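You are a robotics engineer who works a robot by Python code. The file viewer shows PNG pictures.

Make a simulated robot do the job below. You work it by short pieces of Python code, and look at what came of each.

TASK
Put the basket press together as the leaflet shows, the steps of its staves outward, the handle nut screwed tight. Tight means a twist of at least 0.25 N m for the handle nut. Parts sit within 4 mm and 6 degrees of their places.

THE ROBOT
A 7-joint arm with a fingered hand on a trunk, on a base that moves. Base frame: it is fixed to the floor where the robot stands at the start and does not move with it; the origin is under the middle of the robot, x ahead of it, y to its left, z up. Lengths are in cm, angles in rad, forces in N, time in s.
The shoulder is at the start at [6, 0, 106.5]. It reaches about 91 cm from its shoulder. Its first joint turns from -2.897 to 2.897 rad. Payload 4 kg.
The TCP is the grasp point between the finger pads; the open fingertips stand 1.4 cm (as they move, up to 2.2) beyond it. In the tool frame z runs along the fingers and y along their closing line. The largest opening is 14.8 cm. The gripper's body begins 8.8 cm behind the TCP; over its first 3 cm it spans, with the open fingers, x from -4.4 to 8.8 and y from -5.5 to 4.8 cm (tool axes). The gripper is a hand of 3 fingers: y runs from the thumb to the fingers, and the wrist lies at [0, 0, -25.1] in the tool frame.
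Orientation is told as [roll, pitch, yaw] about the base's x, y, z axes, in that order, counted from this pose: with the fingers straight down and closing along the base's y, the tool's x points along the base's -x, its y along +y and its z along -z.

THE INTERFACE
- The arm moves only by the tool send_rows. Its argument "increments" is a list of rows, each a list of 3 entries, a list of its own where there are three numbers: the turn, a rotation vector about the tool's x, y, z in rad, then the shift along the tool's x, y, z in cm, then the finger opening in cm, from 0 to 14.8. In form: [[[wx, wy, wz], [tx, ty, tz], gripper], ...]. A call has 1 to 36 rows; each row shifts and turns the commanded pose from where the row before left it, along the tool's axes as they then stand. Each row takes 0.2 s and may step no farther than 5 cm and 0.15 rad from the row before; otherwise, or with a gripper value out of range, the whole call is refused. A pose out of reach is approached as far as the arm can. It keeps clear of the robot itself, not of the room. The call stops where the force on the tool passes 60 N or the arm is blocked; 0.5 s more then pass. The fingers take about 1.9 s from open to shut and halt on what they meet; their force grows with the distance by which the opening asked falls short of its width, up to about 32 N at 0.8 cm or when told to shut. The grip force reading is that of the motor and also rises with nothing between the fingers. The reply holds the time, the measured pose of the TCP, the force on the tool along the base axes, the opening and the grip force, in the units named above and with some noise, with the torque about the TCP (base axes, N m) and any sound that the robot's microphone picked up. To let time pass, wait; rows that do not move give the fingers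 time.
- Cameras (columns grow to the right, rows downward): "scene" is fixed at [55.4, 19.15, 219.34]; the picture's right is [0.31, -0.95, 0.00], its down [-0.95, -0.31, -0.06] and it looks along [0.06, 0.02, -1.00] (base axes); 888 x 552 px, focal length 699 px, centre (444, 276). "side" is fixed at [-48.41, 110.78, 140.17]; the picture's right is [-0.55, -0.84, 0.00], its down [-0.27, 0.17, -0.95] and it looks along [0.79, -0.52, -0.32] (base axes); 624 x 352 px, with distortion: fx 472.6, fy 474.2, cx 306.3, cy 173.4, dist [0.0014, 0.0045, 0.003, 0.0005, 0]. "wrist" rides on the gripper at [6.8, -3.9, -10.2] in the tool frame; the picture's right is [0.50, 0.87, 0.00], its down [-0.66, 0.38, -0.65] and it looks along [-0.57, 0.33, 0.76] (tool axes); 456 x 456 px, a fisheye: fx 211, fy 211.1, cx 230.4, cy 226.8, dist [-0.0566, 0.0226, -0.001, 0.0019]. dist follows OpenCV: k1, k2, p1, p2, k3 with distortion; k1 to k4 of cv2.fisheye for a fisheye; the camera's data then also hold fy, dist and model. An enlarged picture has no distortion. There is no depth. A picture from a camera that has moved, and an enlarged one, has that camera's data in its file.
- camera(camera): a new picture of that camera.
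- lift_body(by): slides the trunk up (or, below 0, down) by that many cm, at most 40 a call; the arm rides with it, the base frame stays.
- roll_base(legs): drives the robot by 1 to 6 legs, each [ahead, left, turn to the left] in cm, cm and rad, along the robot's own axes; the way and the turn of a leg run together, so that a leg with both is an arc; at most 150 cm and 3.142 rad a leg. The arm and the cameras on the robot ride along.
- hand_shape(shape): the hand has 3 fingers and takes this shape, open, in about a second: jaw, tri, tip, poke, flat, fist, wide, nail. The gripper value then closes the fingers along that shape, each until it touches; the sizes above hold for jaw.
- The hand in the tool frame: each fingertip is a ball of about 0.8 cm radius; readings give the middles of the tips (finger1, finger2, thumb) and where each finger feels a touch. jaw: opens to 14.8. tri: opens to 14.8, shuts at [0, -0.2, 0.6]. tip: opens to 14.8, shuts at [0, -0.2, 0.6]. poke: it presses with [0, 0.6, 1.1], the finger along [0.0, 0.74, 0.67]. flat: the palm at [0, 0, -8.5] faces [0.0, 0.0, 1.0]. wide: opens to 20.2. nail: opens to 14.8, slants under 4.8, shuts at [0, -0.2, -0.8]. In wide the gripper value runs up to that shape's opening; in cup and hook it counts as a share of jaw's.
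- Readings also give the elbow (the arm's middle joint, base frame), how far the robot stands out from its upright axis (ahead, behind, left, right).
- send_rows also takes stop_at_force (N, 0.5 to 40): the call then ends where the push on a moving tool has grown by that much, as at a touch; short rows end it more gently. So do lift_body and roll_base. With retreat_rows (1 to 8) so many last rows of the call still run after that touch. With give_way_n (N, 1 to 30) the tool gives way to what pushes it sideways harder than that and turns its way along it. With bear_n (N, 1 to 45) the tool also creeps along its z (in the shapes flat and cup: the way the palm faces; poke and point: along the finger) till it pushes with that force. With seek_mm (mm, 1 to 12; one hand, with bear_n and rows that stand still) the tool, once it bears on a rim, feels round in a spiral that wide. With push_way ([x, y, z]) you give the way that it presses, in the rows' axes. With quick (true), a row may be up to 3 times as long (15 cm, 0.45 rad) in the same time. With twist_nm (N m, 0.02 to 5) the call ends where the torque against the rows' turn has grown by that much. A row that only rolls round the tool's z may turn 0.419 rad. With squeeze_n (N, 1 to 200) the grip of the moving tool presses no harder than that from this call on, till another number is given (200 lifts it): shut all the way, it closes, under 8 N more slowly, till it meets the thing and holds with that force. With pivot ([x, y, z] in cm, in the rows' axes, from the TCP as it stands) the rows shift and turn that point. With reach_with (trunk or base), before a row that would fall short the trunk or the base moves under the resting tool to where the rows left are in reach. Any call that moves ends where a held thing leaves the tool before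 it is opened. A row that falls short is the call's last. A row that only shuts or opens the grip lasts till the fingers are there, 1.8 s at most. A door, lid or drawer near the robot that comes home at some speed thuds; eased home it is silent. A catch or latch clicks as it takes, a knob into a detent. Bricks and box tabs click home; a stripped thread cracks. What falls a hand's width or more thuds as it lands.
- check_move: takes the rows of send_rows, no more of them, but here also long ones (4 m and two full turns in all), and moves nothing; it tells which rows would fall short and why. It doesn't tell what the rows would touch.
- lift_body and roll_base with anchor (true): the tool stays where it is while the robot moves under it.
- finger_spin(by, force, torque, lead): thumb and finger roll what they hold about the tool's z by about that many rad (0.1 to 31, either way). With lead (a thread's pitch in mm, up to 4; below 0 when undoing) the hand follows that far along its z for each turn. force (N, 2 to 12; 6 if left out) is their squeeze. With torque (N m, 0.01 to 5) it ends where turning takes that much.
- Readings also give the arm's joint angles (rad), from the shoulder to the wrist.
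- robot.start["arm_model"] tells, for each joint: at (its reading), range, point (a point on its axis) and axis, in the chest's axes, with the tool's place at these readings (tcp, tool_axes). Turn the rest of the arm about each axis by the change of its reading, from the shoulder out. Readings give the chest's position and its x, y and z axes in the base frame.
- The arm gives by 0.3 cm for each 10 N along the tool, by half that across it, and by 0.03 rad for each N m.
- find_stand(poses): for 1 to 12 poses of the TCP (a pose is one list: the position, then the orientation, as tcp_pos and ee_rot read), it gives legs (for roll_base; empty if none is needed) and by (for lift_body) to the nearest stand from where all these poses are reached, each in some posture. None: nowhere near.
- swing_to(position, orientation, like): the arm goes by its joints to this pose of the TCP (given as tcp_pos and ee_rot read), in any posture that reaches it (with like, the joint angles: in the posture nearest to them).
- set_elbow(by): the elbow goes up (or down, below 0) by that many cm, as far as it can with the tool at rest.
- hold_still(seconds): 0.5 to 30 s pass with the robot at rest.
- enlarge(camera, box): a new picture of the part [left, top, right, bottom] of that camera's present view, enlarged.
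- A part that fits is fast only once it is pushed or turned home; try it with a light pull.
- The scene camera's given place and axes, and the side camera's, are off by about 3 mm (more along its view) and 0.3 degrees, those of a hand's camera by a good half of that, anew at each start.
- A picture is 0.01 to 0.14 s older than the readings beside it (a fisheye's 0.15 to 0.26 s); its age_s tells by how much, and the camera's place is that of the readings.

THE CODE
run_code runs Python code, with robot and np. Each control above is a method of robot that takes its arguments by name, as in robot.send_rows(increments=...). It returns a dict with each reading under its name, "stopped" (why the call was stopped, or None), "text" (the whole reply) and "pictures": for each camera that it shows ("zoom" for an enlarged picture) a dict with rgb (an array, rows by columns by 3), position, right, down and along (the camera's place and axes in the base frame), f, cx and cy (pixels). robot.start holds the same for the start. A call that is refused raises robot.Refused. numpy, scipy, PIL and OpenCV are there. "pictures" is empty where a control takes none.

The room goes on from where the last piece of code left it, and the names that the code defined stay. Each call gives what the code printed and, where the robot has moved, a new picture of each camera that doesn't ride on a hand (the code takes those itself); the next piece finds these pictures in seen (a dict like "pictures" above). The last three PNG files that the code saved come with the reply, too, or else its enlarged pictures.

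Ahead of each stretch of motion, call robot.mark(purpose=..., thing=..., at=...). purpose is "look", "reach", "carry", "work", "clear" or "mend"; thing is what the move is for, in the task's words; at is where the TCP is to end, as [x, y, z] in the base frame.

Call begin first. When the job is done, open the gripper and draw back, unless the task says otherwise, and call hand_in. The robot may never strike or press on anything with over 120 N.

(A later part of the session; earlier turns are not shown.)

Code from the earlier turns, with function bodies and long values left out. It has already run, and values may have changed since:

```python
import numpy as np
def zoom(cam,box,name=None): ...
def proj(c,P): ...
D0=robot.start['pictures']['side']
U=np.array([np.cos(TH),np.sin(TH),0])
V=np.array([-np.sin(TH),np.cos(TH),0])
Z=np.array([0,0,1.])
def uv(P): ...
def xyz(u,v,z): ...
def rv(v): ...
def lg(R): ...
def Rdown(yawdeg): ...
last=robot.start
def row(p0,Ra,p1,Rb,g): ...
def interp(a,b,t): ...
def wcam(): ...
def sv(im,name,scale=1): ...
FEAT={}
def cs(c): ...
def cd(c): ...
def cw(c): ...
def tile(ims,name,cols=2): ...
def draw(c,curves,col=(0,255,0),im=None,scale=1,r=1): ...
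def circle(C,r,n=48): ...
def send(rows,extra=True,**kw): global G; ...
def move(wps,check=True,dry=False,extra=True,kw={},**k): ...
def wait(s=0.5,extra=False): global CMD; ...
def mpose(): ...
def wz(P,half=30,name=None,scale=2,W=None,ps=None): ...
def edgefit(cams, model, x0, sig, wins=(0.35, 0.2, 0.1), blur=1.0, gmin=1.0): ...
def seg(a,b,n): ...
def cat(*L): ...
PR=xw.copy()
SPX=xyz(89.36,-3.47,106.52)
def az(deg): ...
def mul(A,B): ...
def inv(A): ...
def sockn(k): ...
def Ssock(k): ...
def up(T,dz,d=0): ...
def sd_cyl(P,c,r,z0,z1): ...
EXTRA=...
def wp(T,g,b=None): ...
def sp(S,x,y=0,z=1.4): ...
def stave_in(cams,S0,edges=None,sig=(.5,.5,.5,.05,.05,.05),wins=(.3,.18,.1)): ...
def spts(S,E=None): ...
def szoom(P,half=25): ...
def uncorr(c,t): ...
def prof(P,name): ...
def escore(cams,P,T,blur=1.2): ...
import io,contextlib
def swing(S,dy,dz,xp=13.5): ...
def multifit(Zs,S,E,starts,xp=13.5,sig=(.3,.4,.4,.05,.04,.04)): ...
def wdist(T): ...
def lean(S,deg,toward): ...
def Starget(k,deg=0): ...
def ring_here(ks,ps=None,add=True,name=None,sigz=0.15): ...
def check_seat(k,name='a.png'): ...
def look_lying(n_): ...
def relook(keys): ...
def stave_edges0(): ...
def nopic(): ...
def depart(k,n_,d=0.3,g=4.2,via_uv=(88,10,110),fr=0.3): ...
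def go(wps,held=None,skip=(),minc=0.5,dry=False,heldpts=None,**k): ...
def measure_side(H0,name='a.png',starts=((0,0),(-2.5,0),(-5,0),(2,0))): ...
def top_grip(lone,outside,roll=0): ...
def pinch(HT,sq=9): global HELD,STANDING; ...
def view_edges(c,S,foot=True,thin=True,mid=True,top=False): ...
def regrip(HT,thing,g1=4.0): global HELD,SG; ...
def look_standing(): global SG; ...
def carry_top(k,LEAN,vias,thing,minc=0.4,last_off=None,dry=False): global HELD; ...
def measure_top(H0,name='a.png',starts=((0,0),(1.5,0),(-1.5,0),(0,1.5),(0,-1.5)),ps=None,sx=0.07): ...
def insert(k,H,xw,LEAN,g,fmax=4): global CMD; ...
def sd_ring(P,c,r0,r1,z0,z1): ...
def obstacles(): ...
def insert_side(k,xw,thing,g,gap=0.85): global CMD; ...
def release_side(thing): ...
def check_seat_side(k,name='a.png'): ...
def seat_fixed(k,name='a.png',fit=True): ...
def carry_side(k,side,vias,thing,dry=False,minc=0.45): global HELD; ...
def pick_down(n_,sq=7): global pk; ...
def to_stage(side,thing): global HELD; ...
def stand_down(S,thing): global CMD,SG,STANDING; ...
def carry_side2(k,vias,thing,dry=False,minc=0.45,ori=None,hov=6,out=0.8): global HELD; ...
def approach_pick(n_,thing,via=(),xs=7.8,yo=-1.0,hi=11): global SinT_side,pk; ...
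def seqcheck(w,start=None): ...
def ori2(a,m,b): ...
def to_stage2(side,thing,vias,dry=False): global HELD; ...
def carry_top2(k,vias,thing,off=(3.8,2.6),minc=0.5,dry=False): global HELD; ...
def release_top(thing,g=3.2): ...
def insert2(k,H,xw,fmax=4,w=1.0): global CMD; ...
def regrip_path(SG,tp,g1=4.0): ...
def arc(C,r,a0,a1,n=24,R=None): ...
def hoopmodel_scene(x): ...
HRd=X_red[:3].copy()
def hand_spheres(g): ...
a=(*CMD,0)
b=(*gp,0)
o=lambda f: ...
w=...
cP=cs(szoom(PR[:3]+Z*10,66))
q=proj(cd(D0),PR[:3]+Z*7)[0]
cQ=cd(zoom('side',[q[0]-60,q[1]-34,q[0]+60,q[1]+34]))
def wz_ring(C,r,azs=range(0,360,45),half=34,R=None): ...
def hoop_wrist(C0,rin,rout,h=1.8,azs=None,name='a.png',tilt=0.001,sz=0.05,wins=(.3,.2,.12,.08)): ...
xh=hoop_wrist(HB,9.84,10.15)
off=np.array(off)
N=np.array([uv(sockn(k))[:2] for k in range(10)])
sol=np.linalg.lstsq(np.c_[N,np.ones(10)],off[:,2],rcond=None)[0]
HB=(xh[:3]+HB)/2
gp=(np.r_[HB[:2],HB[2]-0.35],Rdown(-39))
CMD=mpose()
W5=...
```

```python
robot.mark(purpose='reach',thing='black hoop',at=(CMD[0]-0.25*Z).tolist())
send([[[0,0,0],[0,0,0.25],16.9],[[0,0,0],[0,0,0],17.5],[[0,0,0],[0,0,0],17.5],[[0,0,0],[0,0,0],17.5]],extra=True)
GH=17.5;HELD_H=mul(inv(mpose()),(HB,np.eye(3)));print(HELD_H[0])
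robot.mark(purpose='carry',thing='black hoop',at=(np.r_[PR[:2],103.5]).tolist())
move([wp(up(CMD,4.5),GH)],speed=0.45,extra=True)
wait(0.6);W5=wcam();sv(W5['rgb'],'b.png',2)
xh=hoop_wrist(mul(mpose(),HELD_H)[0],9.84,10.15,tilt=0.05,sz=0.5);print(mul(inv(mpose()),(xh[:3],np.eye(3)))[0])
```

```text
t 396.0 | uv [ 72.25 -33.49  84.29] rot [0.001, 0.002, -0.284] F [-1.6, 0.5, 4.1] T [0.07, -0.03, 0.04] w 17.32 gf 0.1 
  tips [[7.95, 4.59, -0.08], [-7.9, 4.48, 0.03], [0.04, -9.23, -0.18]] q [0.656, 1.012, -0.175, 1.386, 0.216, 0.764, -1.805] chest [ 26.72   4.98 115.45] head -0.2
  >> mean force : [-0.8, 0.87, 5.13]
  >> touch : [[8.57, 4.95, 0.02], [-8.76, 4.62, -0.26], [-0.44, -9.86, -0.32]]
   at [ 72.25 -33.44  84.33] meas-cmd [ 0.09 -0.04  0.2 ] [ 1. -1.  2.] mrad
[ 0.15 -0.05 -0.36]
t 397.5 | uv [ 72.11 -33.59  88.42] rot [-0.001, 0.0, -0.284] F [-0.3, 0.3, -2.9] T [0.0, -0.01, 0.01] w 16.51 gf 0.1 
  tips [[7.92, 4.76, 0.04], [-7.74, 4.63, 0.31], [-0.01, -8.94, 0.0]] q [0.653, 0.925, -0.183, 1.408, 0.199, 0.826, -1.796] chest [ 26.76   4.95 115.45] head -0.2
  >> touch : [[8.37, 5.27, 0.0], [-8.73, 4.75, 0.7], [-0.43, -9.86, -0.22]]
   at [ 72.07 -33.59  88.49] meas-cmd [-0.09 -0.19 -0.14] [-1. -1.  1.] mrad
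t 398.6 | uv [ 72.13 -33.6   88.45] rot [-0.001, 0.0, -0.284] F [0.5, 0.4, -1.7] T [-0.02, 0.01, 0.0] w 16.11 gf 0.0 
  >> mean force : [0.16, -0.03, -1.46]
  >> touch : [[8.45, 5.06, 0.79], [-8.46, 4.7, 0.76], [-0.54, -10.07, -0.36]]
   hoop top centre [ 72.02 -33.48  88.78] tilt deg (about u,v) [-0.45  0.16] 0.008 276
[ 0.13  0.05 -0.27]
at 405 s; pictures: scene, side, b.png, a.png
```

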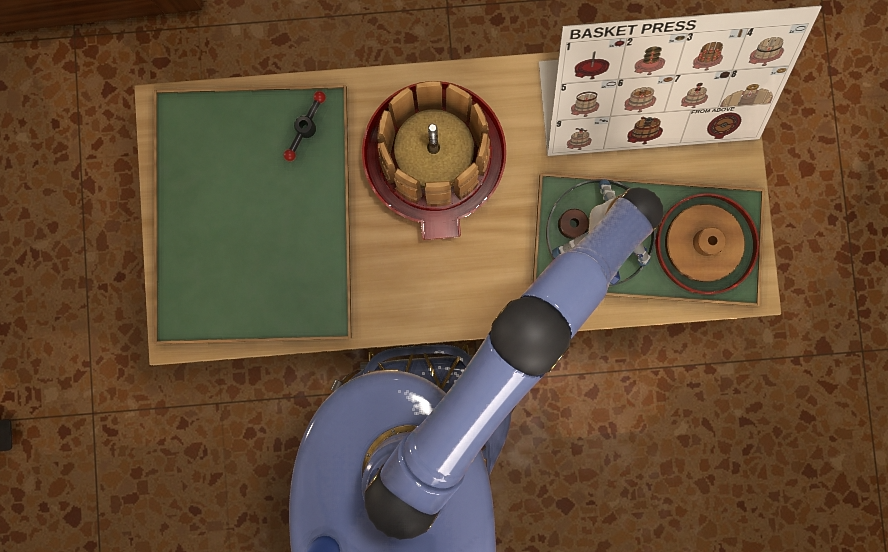

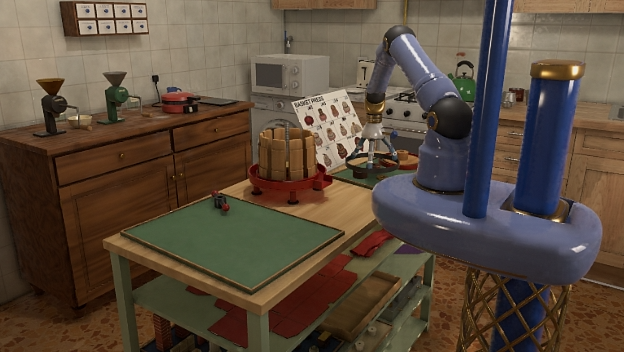

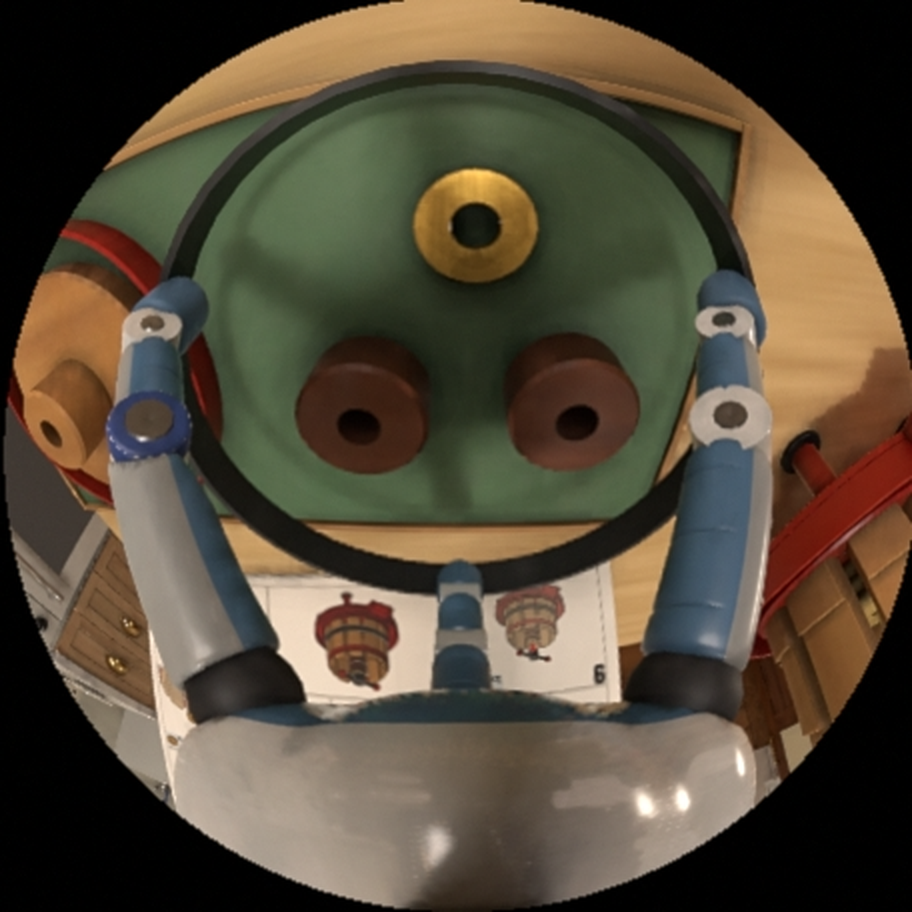

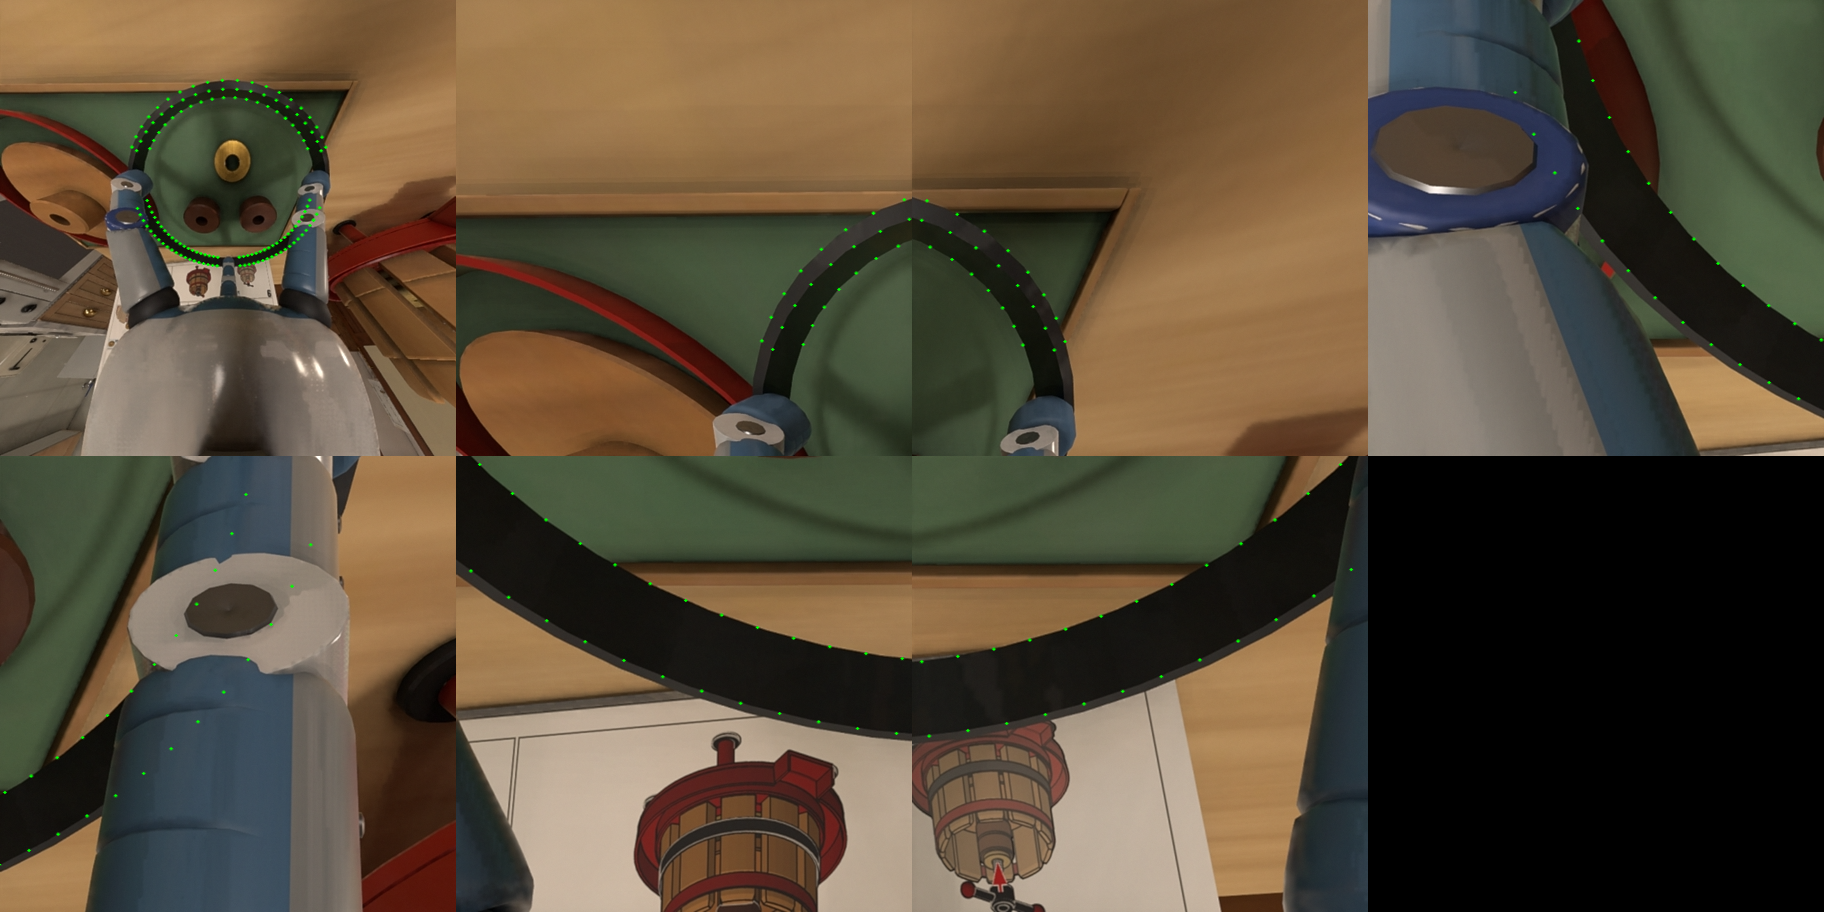

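```python
r=wait(0.5,extra=True);print(r['gripper_width'],r['fingertips'],r['touch'])
W5=wcam();sv(W5['rgb'],'b.png',2)
q=proj(cd(D0),mpose()[0]+3*Z)[0];cQ=cd(zoom('side',[q[0]-40,q[1]-22,q[0]+40,q[1]+22]));sv(cQ['rgb'],'c.png',2)
xh=hoop_wrist(xh[:3],9.84,10.15,tilt=0.05,sz=0.5,azs=(0,125,-125),name=None);print(mul(inv(mpose()),(xh[:3],np.eye(3)))[0])
```

```text
t 407.6 | uv [ 72.13 -33.6   88.45] rot [-0.001, 0.0, -0.284] F [-0.5, 0.5, -2.2] T [0.01, 0.04, -0.01] w 15.91 gf 0.0 
  tips [[7.85, 4.5, 0.41], [-7.86, 4.54, 0.46], [0.01, -9.03, -0.1]] q [0.653, 0.925, -0.183, 1.408, 0.199, 0.827, -1.796] chest [ 26.76   4.96 115.45] head -0.2
  >> mean force : [-0.26, 0.02, -1.78]
  >> touch : [[8.32, 5.3, 0.72], [-8.57, 4.74, 0.67], [-0.61, -9.9, -0.21]]
15.91 [[7.85, 4.5, 0.41], [-7.86, 4.54, 0.46], [0.01, -9.03, -0.1]] [[8.32, 5.3, 0.72], [-8.57, 4.74, 0.67], [-0.61, -9.9, -0.21]]
   hoop top centre [ 71.98 -33.53  88.78] tilt deg (about u,v) [-0.43  0.04] 0.005 187
[ 0.12 -0.02 -0.27]
at 412 s; pictures: scene, side, b.png, c.png
```

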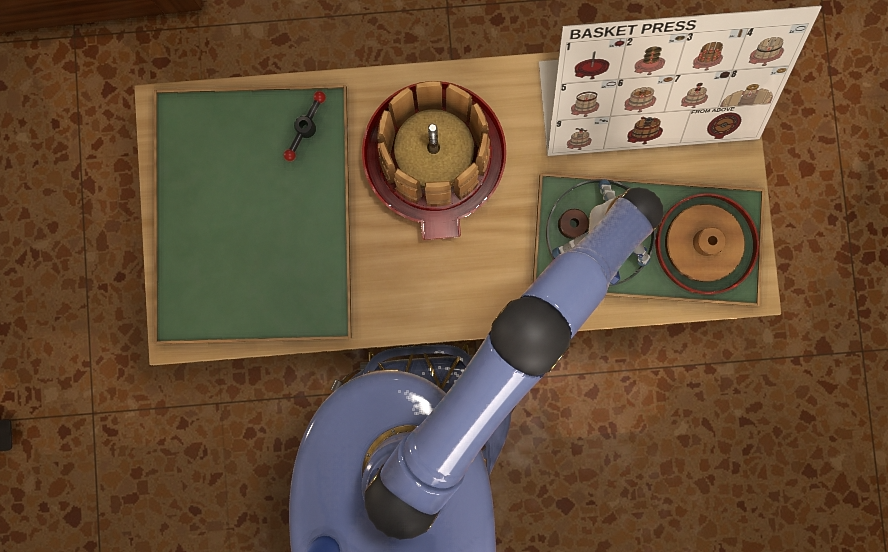

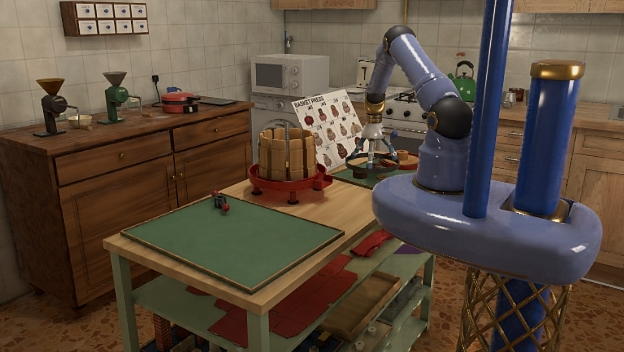

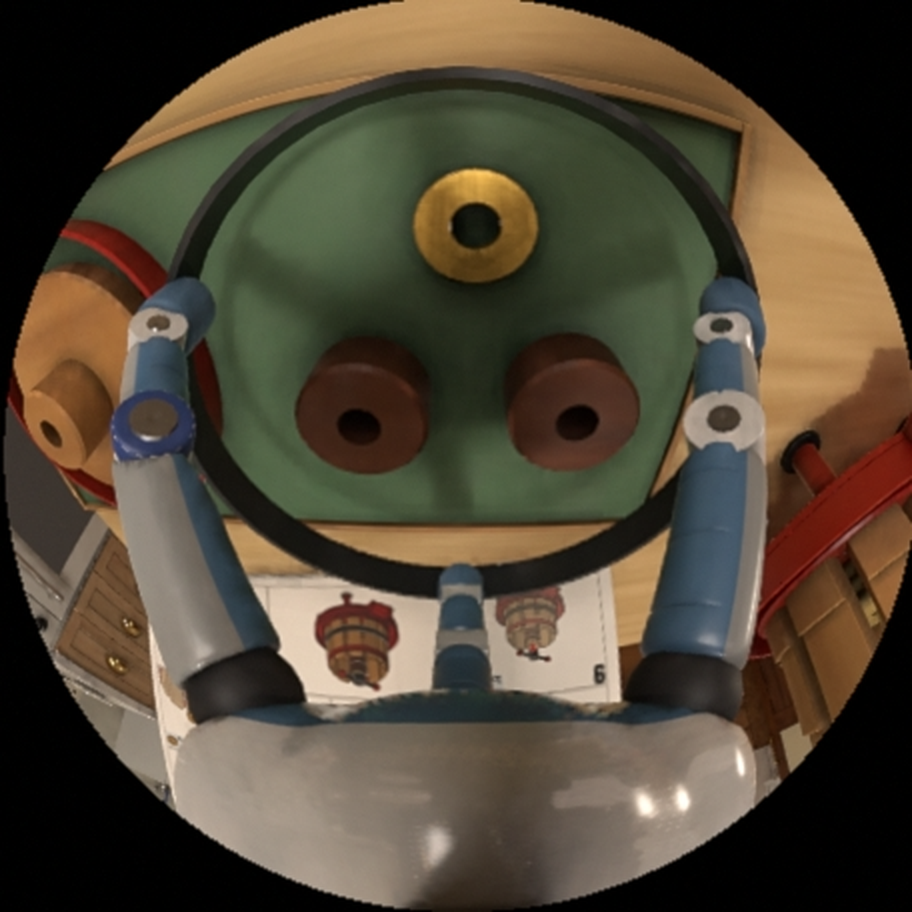

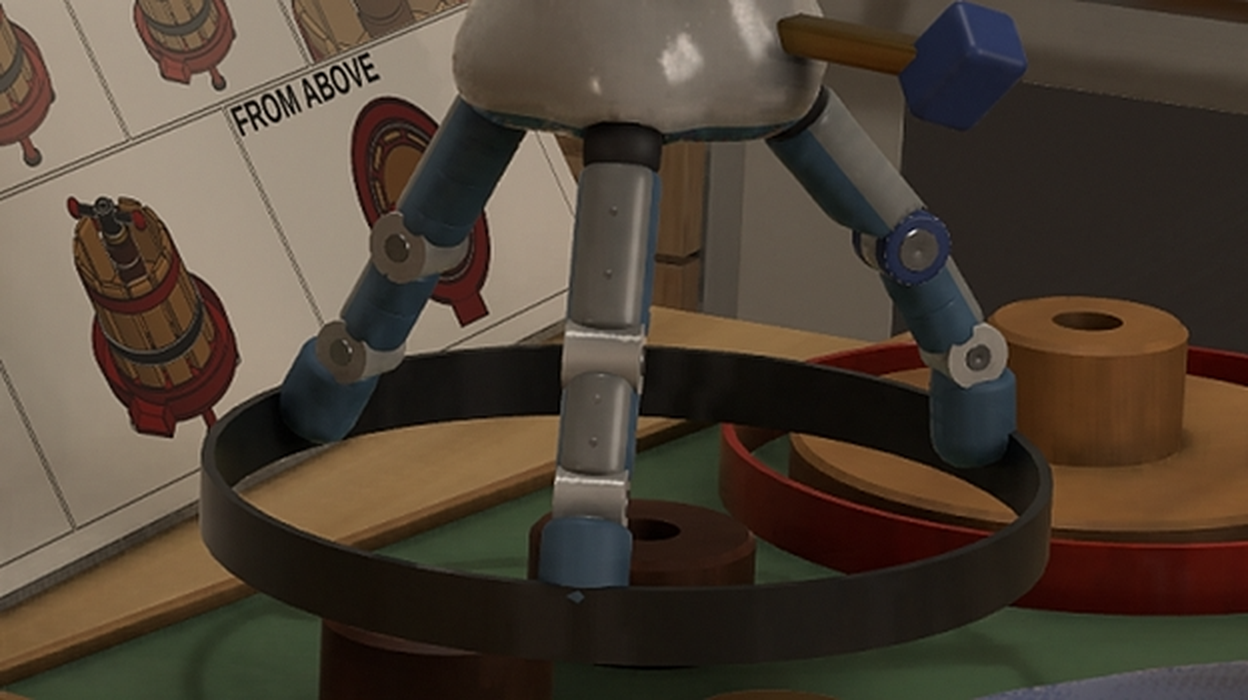

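```python
Rh=rv(np.r_[xh[3:5],0]);HELD_H=mul(inv(mpose()),(xh[:3],Rh));EXTRA.pop('blackhoop',None)
def hoop_pts(rin,rout): return np.vstack([circle([0,0,z],r,60) for z in (0,-1.8) for r in (rin,rout)])
PC=PR[:3]-0.03*U
def hoop_tool(zb,C=None,yaw=None):
    C=PC if C is None else C
    R=Rdown(yaw) if yaw is not None else CMD[1]
    n=R@HELD_H[1][:,2];R=rv(np.cross(n,Z))@R
    return (np.r_[C[:2],zb+1.8]-R@HELD_H[0],R)
CMD=mpose();T1=hoop_tool(103.3)
robot.mark(purpose='carry',thing='black hoop',at=hoop_tool(102.3)[0].tolist())
w=[(xyz(72.5,-33,99),CMD[1],GH),(xyz(79,-22,110.5),T1[1],GH),(np.r_[T1[0][:2],110.5],T1[1],GH),wp(T1,GH)]
go(w,held=HELD_H,heldpts=hoop_pts(9.84,10.15),speed=0.6,ease=3,extra=True,minc=0.5)
wait(0.5)
xh=hoop_wrist(mul(mpose(),HELD_H)[0],9.84,10.15,tilt=0.05,sz=0.5,azs=(0,125,-125),name='a.png');print(mul(inv(mpose()),(xh[:3],np.eye(3)))[0])
W5=wcam();sv(W5['rgb'],'b.png',2)
```

```text
22 rows; near: {'held-stave0': (0.76, 1.0), 'held-stave1': (0.76, 1.0), 'held-stave2': (0.76, 1.0), 'held-stave3': (0.77, 1.0), 'held-stave4': (0.77, 1.0), 'held-stave5': (0.77, 1.0), 'held-stave6': (0.77, 1.0), 'held-stave7': (0.77, 1.0), 'held-stave8': (0.76, 1.0), 'held-stave9': (0.76, 1.0)}
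t 421.0 | uv [ 89.8   -3.6  104.87] rot [0.006, 0.003, -0.287] F [0.1, -0.2, -1.4] T [0.01, -0.01, 0.0] w 15.9 gf 0.0 
  tips [[7.85, 4.5, 0.41], [-7.86, 4.54, 0.46], [0.01, -9.03, -0.1]] q [0.068, 0.771, -0.147, 1.136, 0.115, 1.243, -1.105] chest [ 26.7    4.92 115.23] head -0.2
  >> touch : [[8.28, 5.29, 0.71], [-8.7, 4.65, 0.67], [-0.5, -9.91, -0.24]]
   at [ 89.83  -3.59 104.86] meas-cmd [ 0.35 -0.07  0.03] [-1. -1. -2.] mrad
t 422.0 | uv [ 89.8   -3.6  104.88] rot [0.006, 0.003, -0.287] F [0.9, 0.4, -1.3] T [0.01, 0.02, -0.05] w 15.9 gf 0.1 
  >> mean force : [0.23, -0.04, -1.84]
  >> touch : [[8.25, 5.28, 0.67], [-8.77, 4.65, 0.74], [-0.5, -9.87, -0.28]]
   hoop top centre [ 89.76  -3.53 105.12] tilt deg (about u,v) [0.1  0.02] 0.007 182
[ 0.1   0.01 -0.26]
at 426 s; pictures: scene, side, a.png, b.png
```

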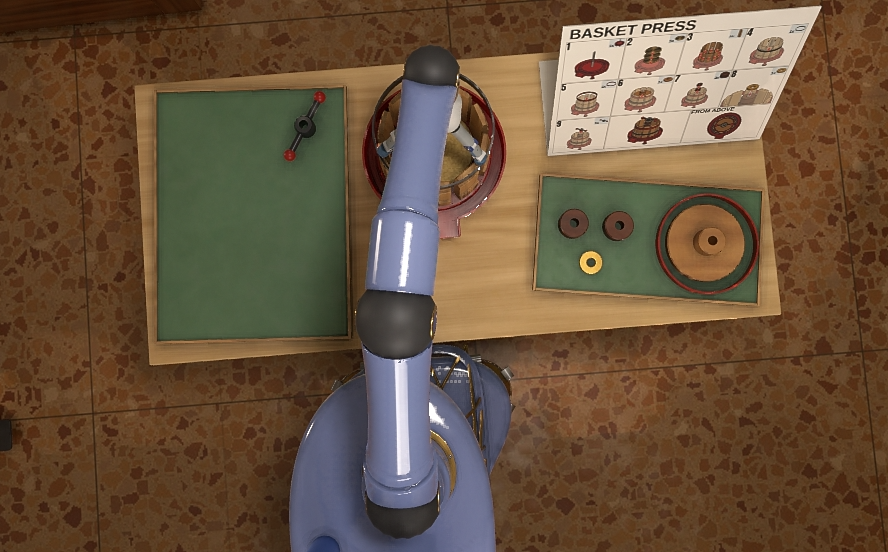

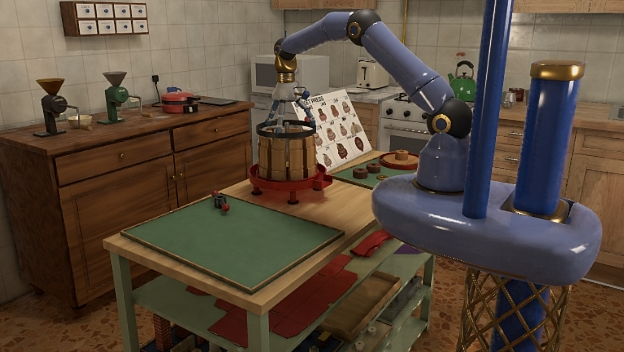

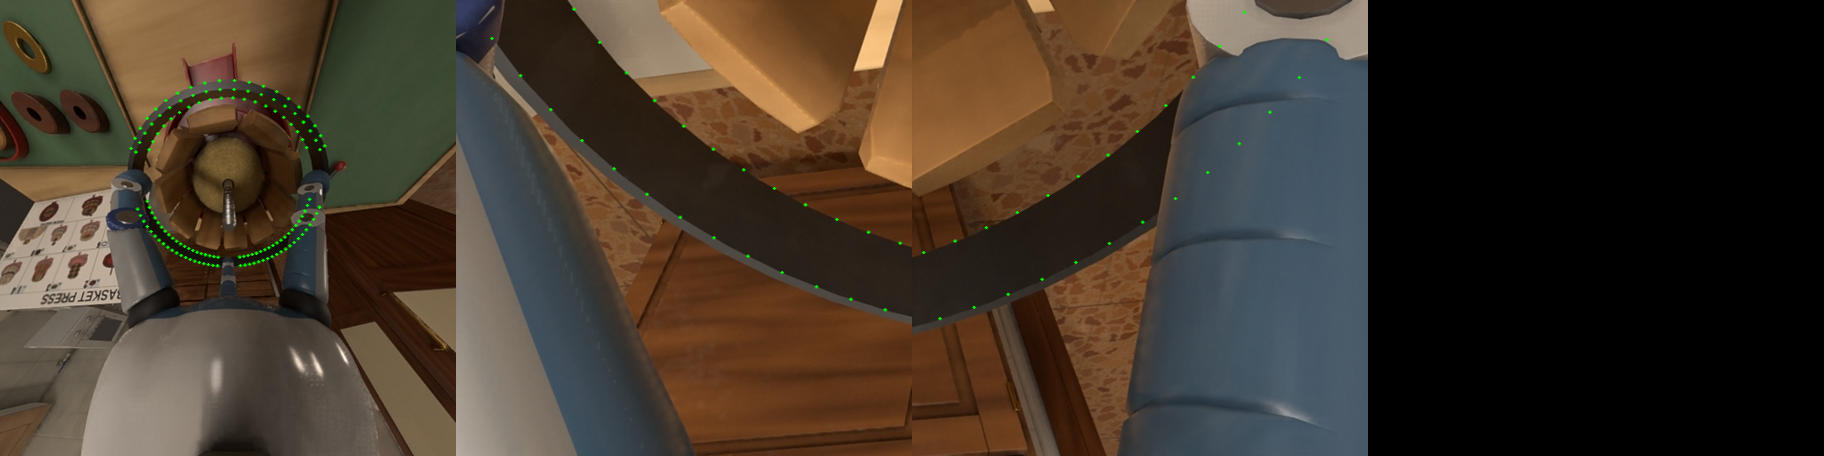

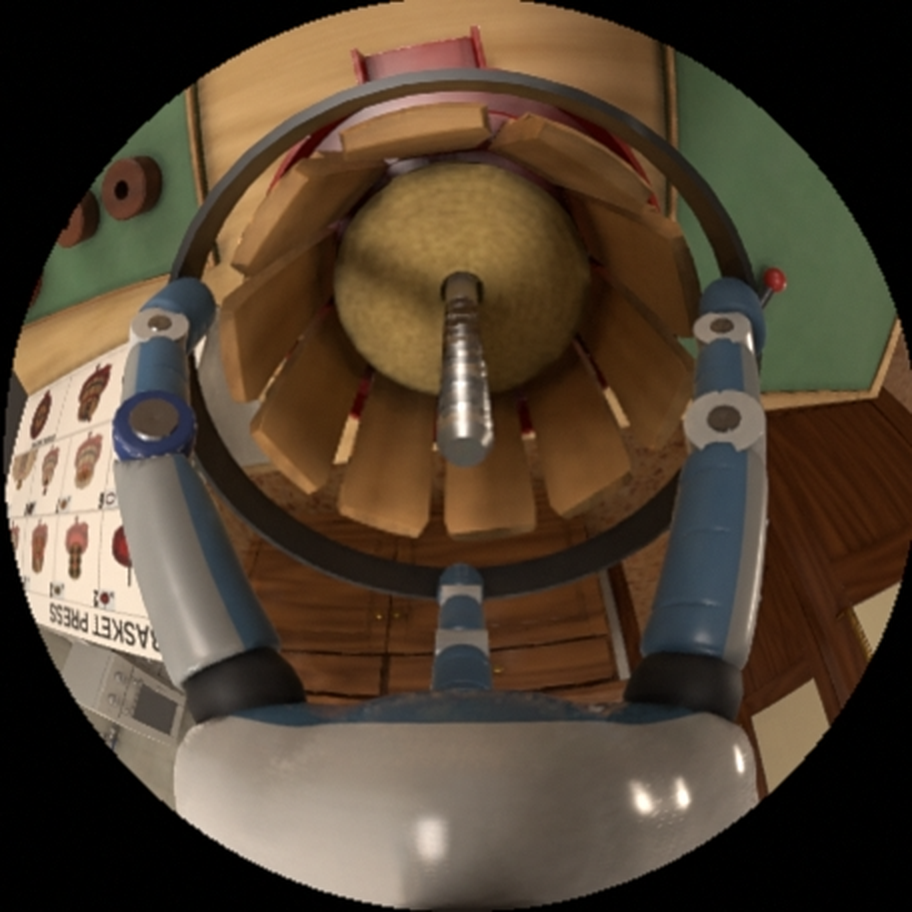

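```python
def hoop_fixed(C0,rin,rout,h=1.8,name='a.png',sazs=((-150,-20),(35,100)),tilt=0.02):
    c1=cs(szoom(C0,62));q=proj(cd(D0),C0-1*Z)[0];c2=cd(zoom('side',[q[0]-40,q[1]-22,q[0]+40,q[1]+22]))
    d=uv(c2['position']-C0);ac=np.degrees(np.arctan2(d[1],d[0]))
    def m1(x):
        R=rv(np.r_[x[3:5],0]);C=x[:3];B=C-h*R[:,2];L=[]
        for a0,a1 in sazs: L+=[arc(C,rin,a0,a1,24,R),arc(C,rout,a0,a1,24,R)]
        L+=[arc(B,rin,-60,-20,10,R),arc(B,rin,30,60,10,R)]
        return cat(*L)
    def m2(x):
        R=rv(np.r_[x[3:5],0]);C=x[:3];B=C-h*R[:,2]
        L=[arc(B,rout,ac-85,ac+85,40,R),arc(C,rout,ac-85,ac+85,40,R)]
        for s in (1,-1):
            p=C+rout*az(ac+s*86);L.append((np.array([p-t*R[:,2] for t in np.linspace(.2,1.6,10)]),np.tile(R[:,2],(10,1))))
        return cat(*L)
    x2,e2,n2=edgefit([c2],m2,np.r_[C0,0,0],[.2,.2,.3,tilt,tilt],wins=(.3,.2,.12,.08));print('   side ',uv(x2[:3]),np.degrees(uv(np.r_[x2[3:],0]))[:2].round(2),e2,n2)
    x1,e1,n1=edgefit([c1],m1,np.r_[C0,0,0],[1,1,.001,1e-4,1e-4],wins=(.2,.14,.1,.07));print('   scene',uv(x1[:3]),e1,n1)
    if name: tile([draw(c1,[m1(x1)[0]]),draw(c2,[m2(x2)[0]])],name,2)
    return x1,x2
def spindle_wrist(name=None):
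    ps=mpose();c=cw(wz(SPX,22,ps=ps));m=lambda x:arc(x,0.55,0,350,36)
    x,e,n=edgefit([c],m,SPX,[1,1,.02],wins=(.3,.2,.1,.05));print('   spindle top',uv(x),e,n,'vs',uv(SPX))
    if name: sv(draw(c,[m(x)[0]]),name,1.5)
    return x
def staves_wrist(name=None):
    ps=mpose();W5=wcam();ks=(0,1,2,9,4,5,6)
    Zs=[cw(wz(sp(Ssock(k),13.5),36,W=W5,ps=ps)) for k in (0,2,9,4,5,6)]
    def m(x):
        L=[]
        for k in ks:
            S=Ssock(k);S=(S[0]+x+S[1]@(off[k]*[0,1,1]),S[1])
            E=cat(*[seg([10,2.2*s,0],[14.3,2.2*s,0],8) for s in (1,-1)]);L.append((spts(S,E),E[1]@S[1].T))
        return cat(*L)
    x,e,n=edgefit(Zs,m,np.zeros(3),[1,1,.001],wins=(.3,.2,.12,.08));print('   staves shift',uv(x),e,n)
    if name: tile([draw(z_,[m(x)[0]]) for z_ in Zs],name,3)
    return x
x1,x2=hoop_fixed(xh[:3],9.84,10.15)
sx=spindle_wrist('b.png');dx=staves_wrist('c.png')
```

```text
side  [ 89.78  -3.57 105.21] [0.22 0.08] 0.002 100
   scene [ 89.84  -3.58 105.12] 0.004 110
   spindle top [ 89.43  -3.39 106.4 ] 0.002 36 vs [ 89.41  -3.46 106.4 ]
   staves shift [ 0.02  0.1  -0.  ] 0.022 142
at 433 s; pictures: a.png, b.png, c.png
```

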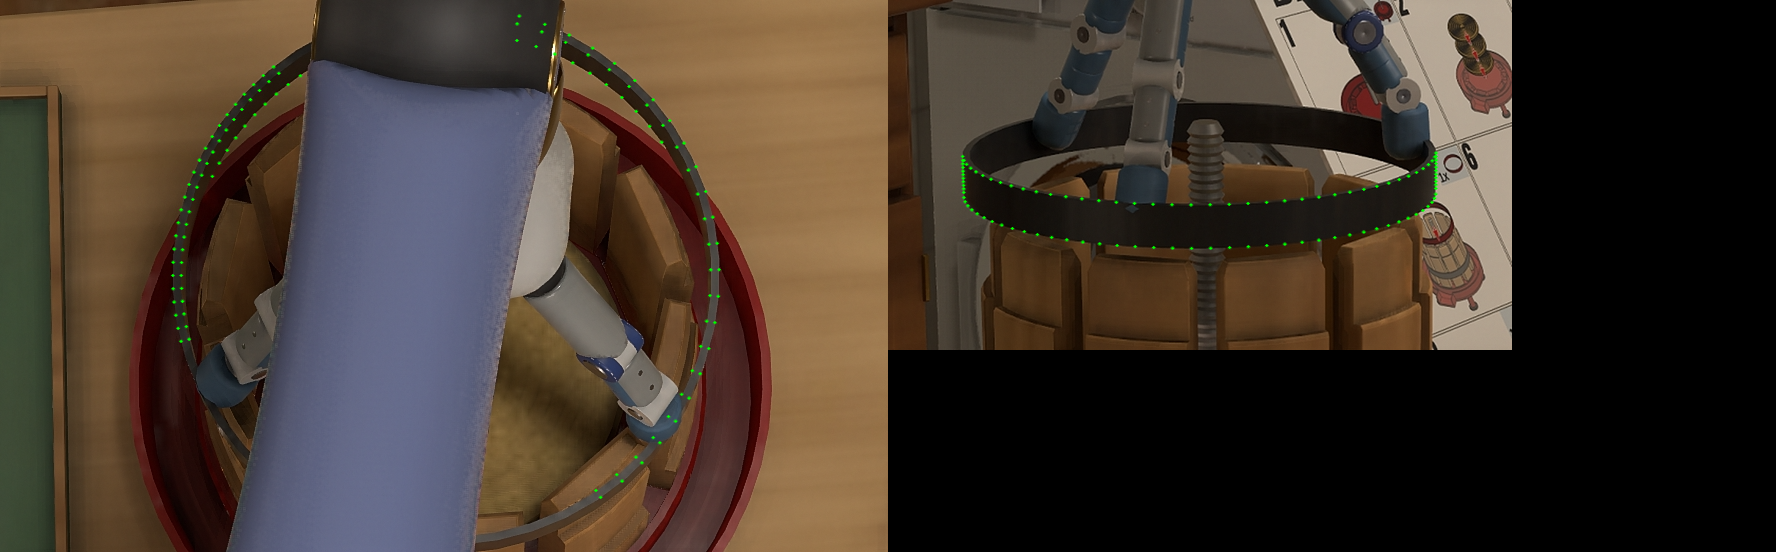

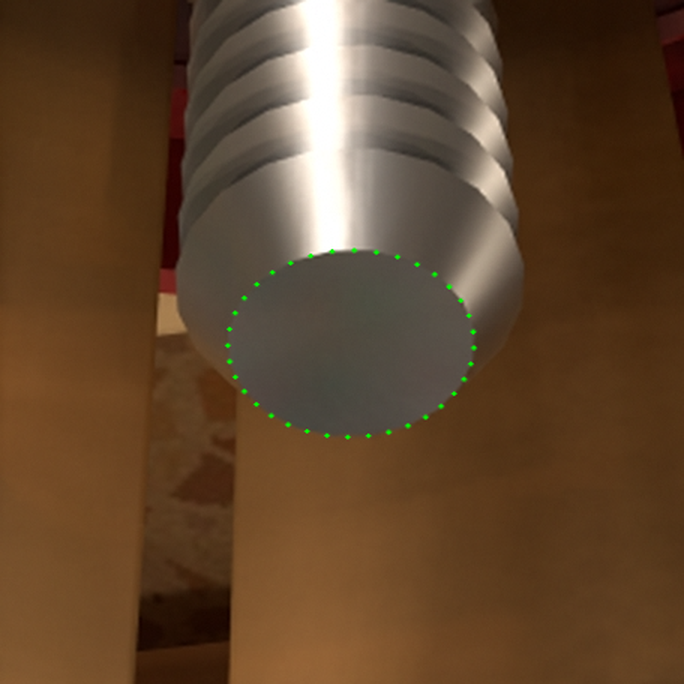

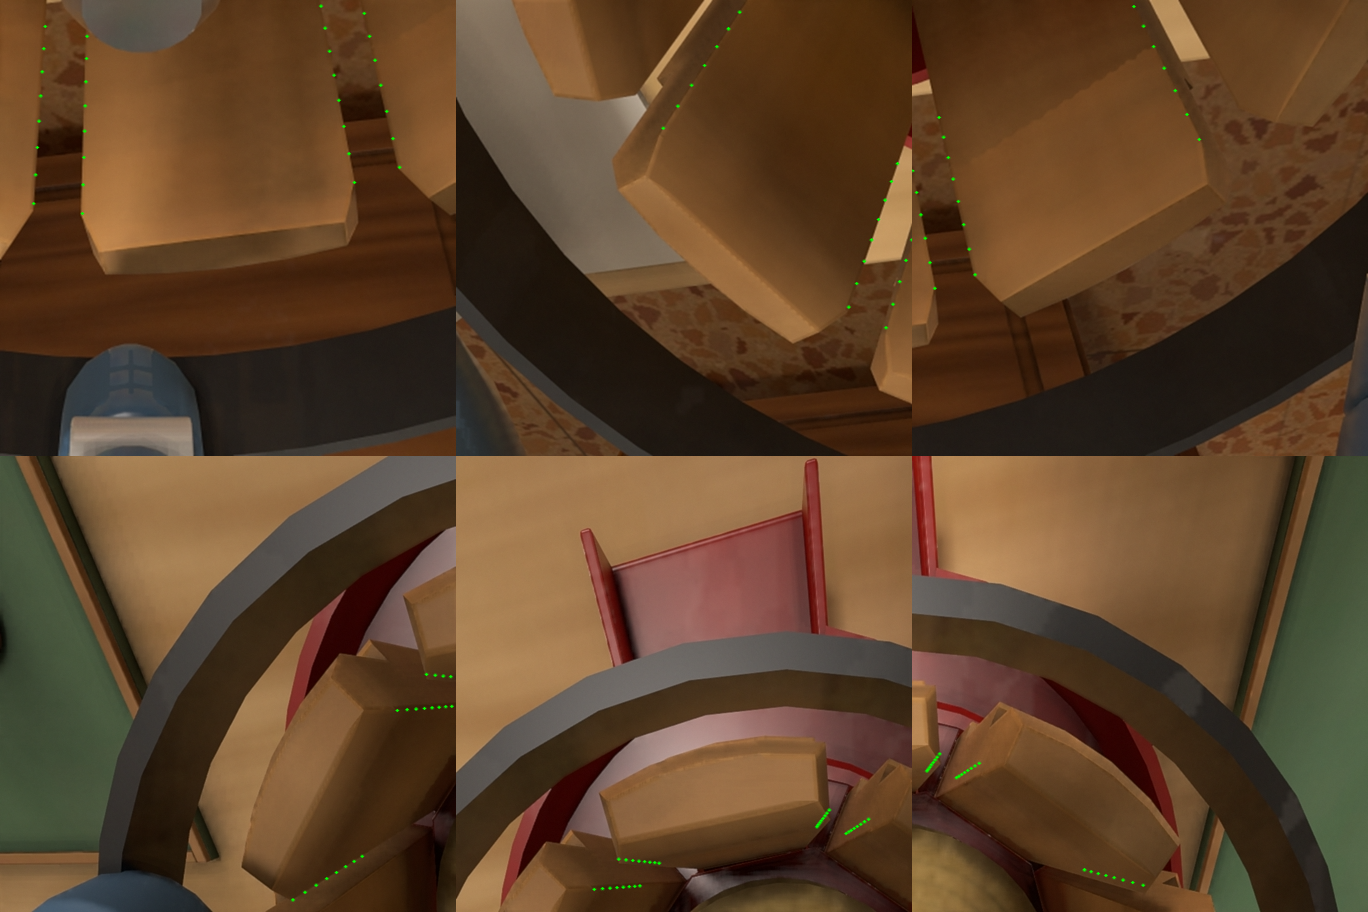

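```python
CMD=mpose();d=-0.43*U+0.14*V
move([wp(up(CMD,-0.3,d),GH),wp(up(CMD,-0.95,d),GH)],speed=0.2,extra=True)
wait(0.5)
xh=hoop_wrist(mul(mpose(),HELD_H)[0],9.84,10.15,tilt=0.05,sz=0.5,azs=(0,125,-125),name=None);sx=spindle_wrist()
x1,x2=hoop_fixed(xh[:3],9.84,10.15)
```

```text
t 437.1 | uv [ 89.4   -3.31 103.78] rot [0.006, 0.003, -0.287] F [0.7, 0.4, -0.7] T [-0.02, 0.04, -0.03] w 15.84 gf 0.0 
  tips [[7.85, 4.5, 0.41], [-7.86, 4.54, 0.46], [0.02, -9.09, 0.0]] q [0.063, 0.764, -0.145, 1.182, 0.115, 1.204, -1.103] chest [ 26.69   4.92 115.23] head -0.2
  >> touch : [[8.26, 5.34, 0.68], [-8.69, 4.6, 0.69], [-0.49, -9.88, -0.21]]
   at [ 89.45  -3.32 103.74] meas-cmd [ 0.05  0.13 -0.18] [ 1. -1. -1.] mrad
t 438.1 | uv [ 89.4   -3.3  103.74] rot [0.006, 0.003, -0.287] F [0.5, -0.5, -1.4] T [0.01, -0.01, 0.01] w 15.91 gf 0.0 
  >> mean force : [0.13, 0.2, -1.53]
  >> touch : [[8.37, 5.27, 0.76], [-8.77, 4.64, 0.69], [-0.46, -9.76, -0.23]]
   hoop top centre [ 89.33  -3.27 104.05] tilt deg (about u,v) [ 0.16 -0.02] 0.007 181
   spindle top [ 89.46  -3.44 106.4 ] 0.003 36 vs [ 89.41  -3.46 106.4 ]
   side  [ 89.35  -3.28 104.09] [0.22 0.07] 0.005 100
   scene [ 89.39  -3.29 104.05] 0.006 110
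at 442 s; pictures: scene, side, a.png
```

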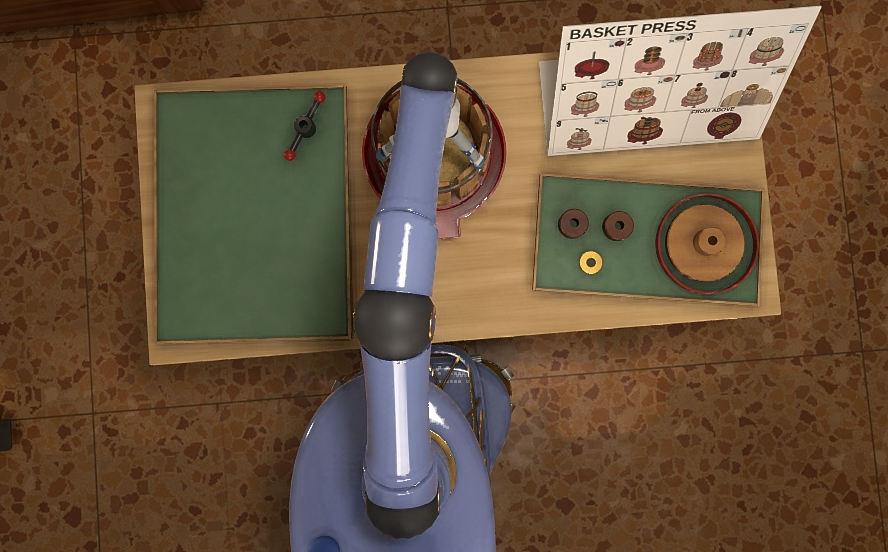

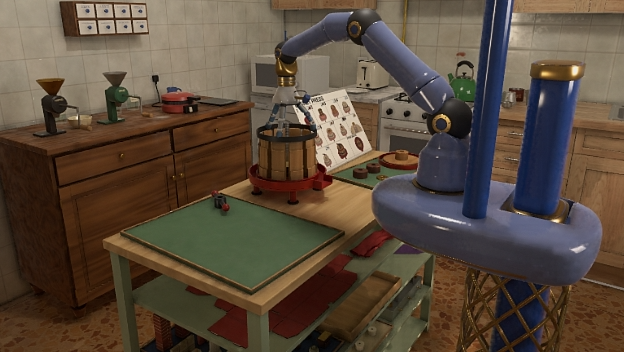

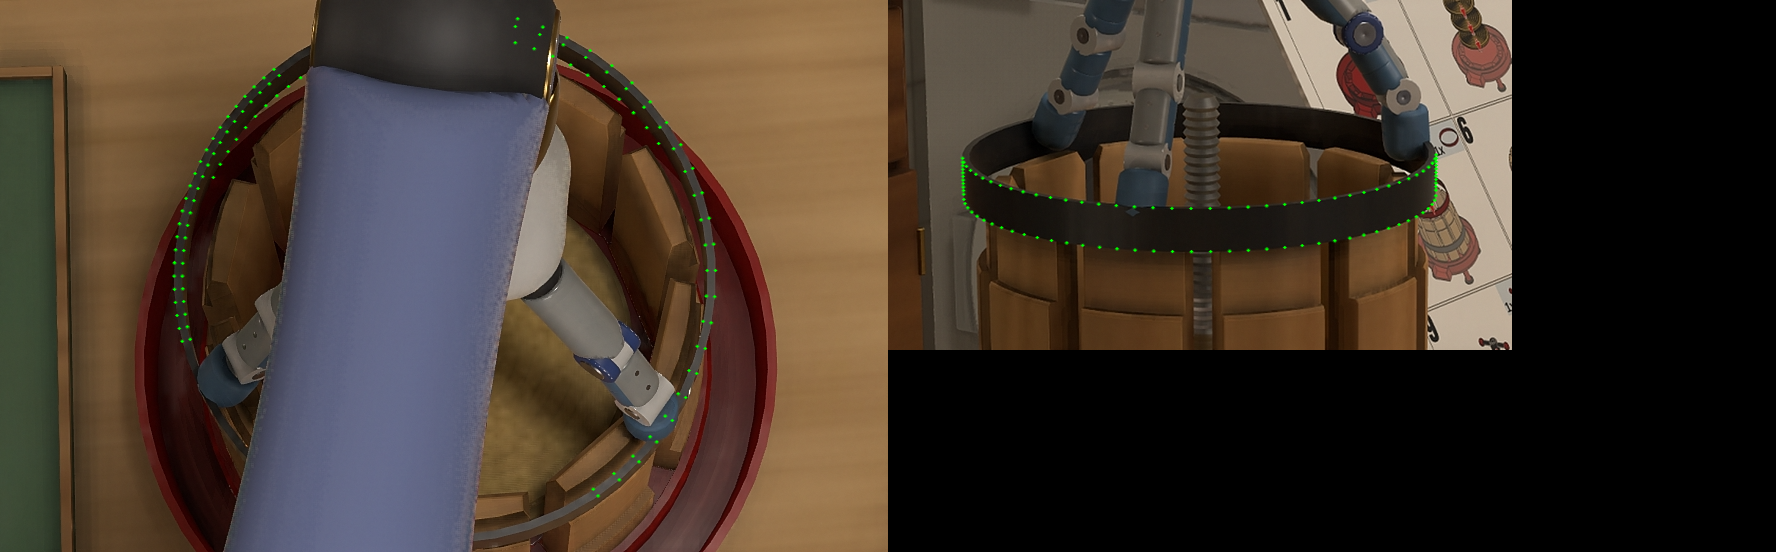

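```python
CMD=mpose();d=-0.17*V+0.02*U
send([row(*CMD,CMD[0]+d+0.12*Z,CMD[1],GH)],extra=False)
wait(0.5)
xh=hoop_wrist(mul(mpose(),HELD_H)[0],9.84,10.15,tilt=0.05,sz=0.5,azs=(0,125,-125),name=None);sx=spindle_wrist()
x1,x2=hoop_fixed(xh[:3],9.84,10.15)
```

```text
t 445.2 | uv [ 89.41  -3.64 103.8 ] rot [0.006, 0.003, -0.287] F [0.3, -0.2, -1.7] T [0.03, 0.03, 0.03] w 15.91 gf 0.1 
  >> touch : [[8.3, 5.29, 0.75], [-8.77, 4.6, 0.61], [-0.49, -9.82, -0.19]]
   at [ 89.45  -3.63 103.93] meas-cmd [ 0.06 -0.12  0.  ] [-1.  1. -2.] mrad
t 446.2 | uv [ 89.43  -3.64 103.82] rot [0.006, 0.003, -0.287] F [-0.3, -1.2, -1.4] T [-0.01, 0.03, -0.02] w 15.97 gf 0.1 
  >> mean force : [-0.5, -0.47, -1.87]
  >> touch : [[8.29, 5.34, 0.6], [-8.76, 4.66, 0.67], [-0.54, -9.86, -0.23]]
   hoop top centre [ 89.42  -3.55 104.19] tilt deg (about u,v) [0.11 0.05] 0.007 184
   spindle top [ 89.47  -3.46 106.4 ] 0.003 36 vs [ 89.41  -3.46 106.4 ]
   side  [ 89.48  -3.44 104.22] [ 0.19 -0.58] 0.003 100
   scene [ 89.59  -3.51 104.19] 0.006 110
at 450 s; pictures: scene, side, a.png
```

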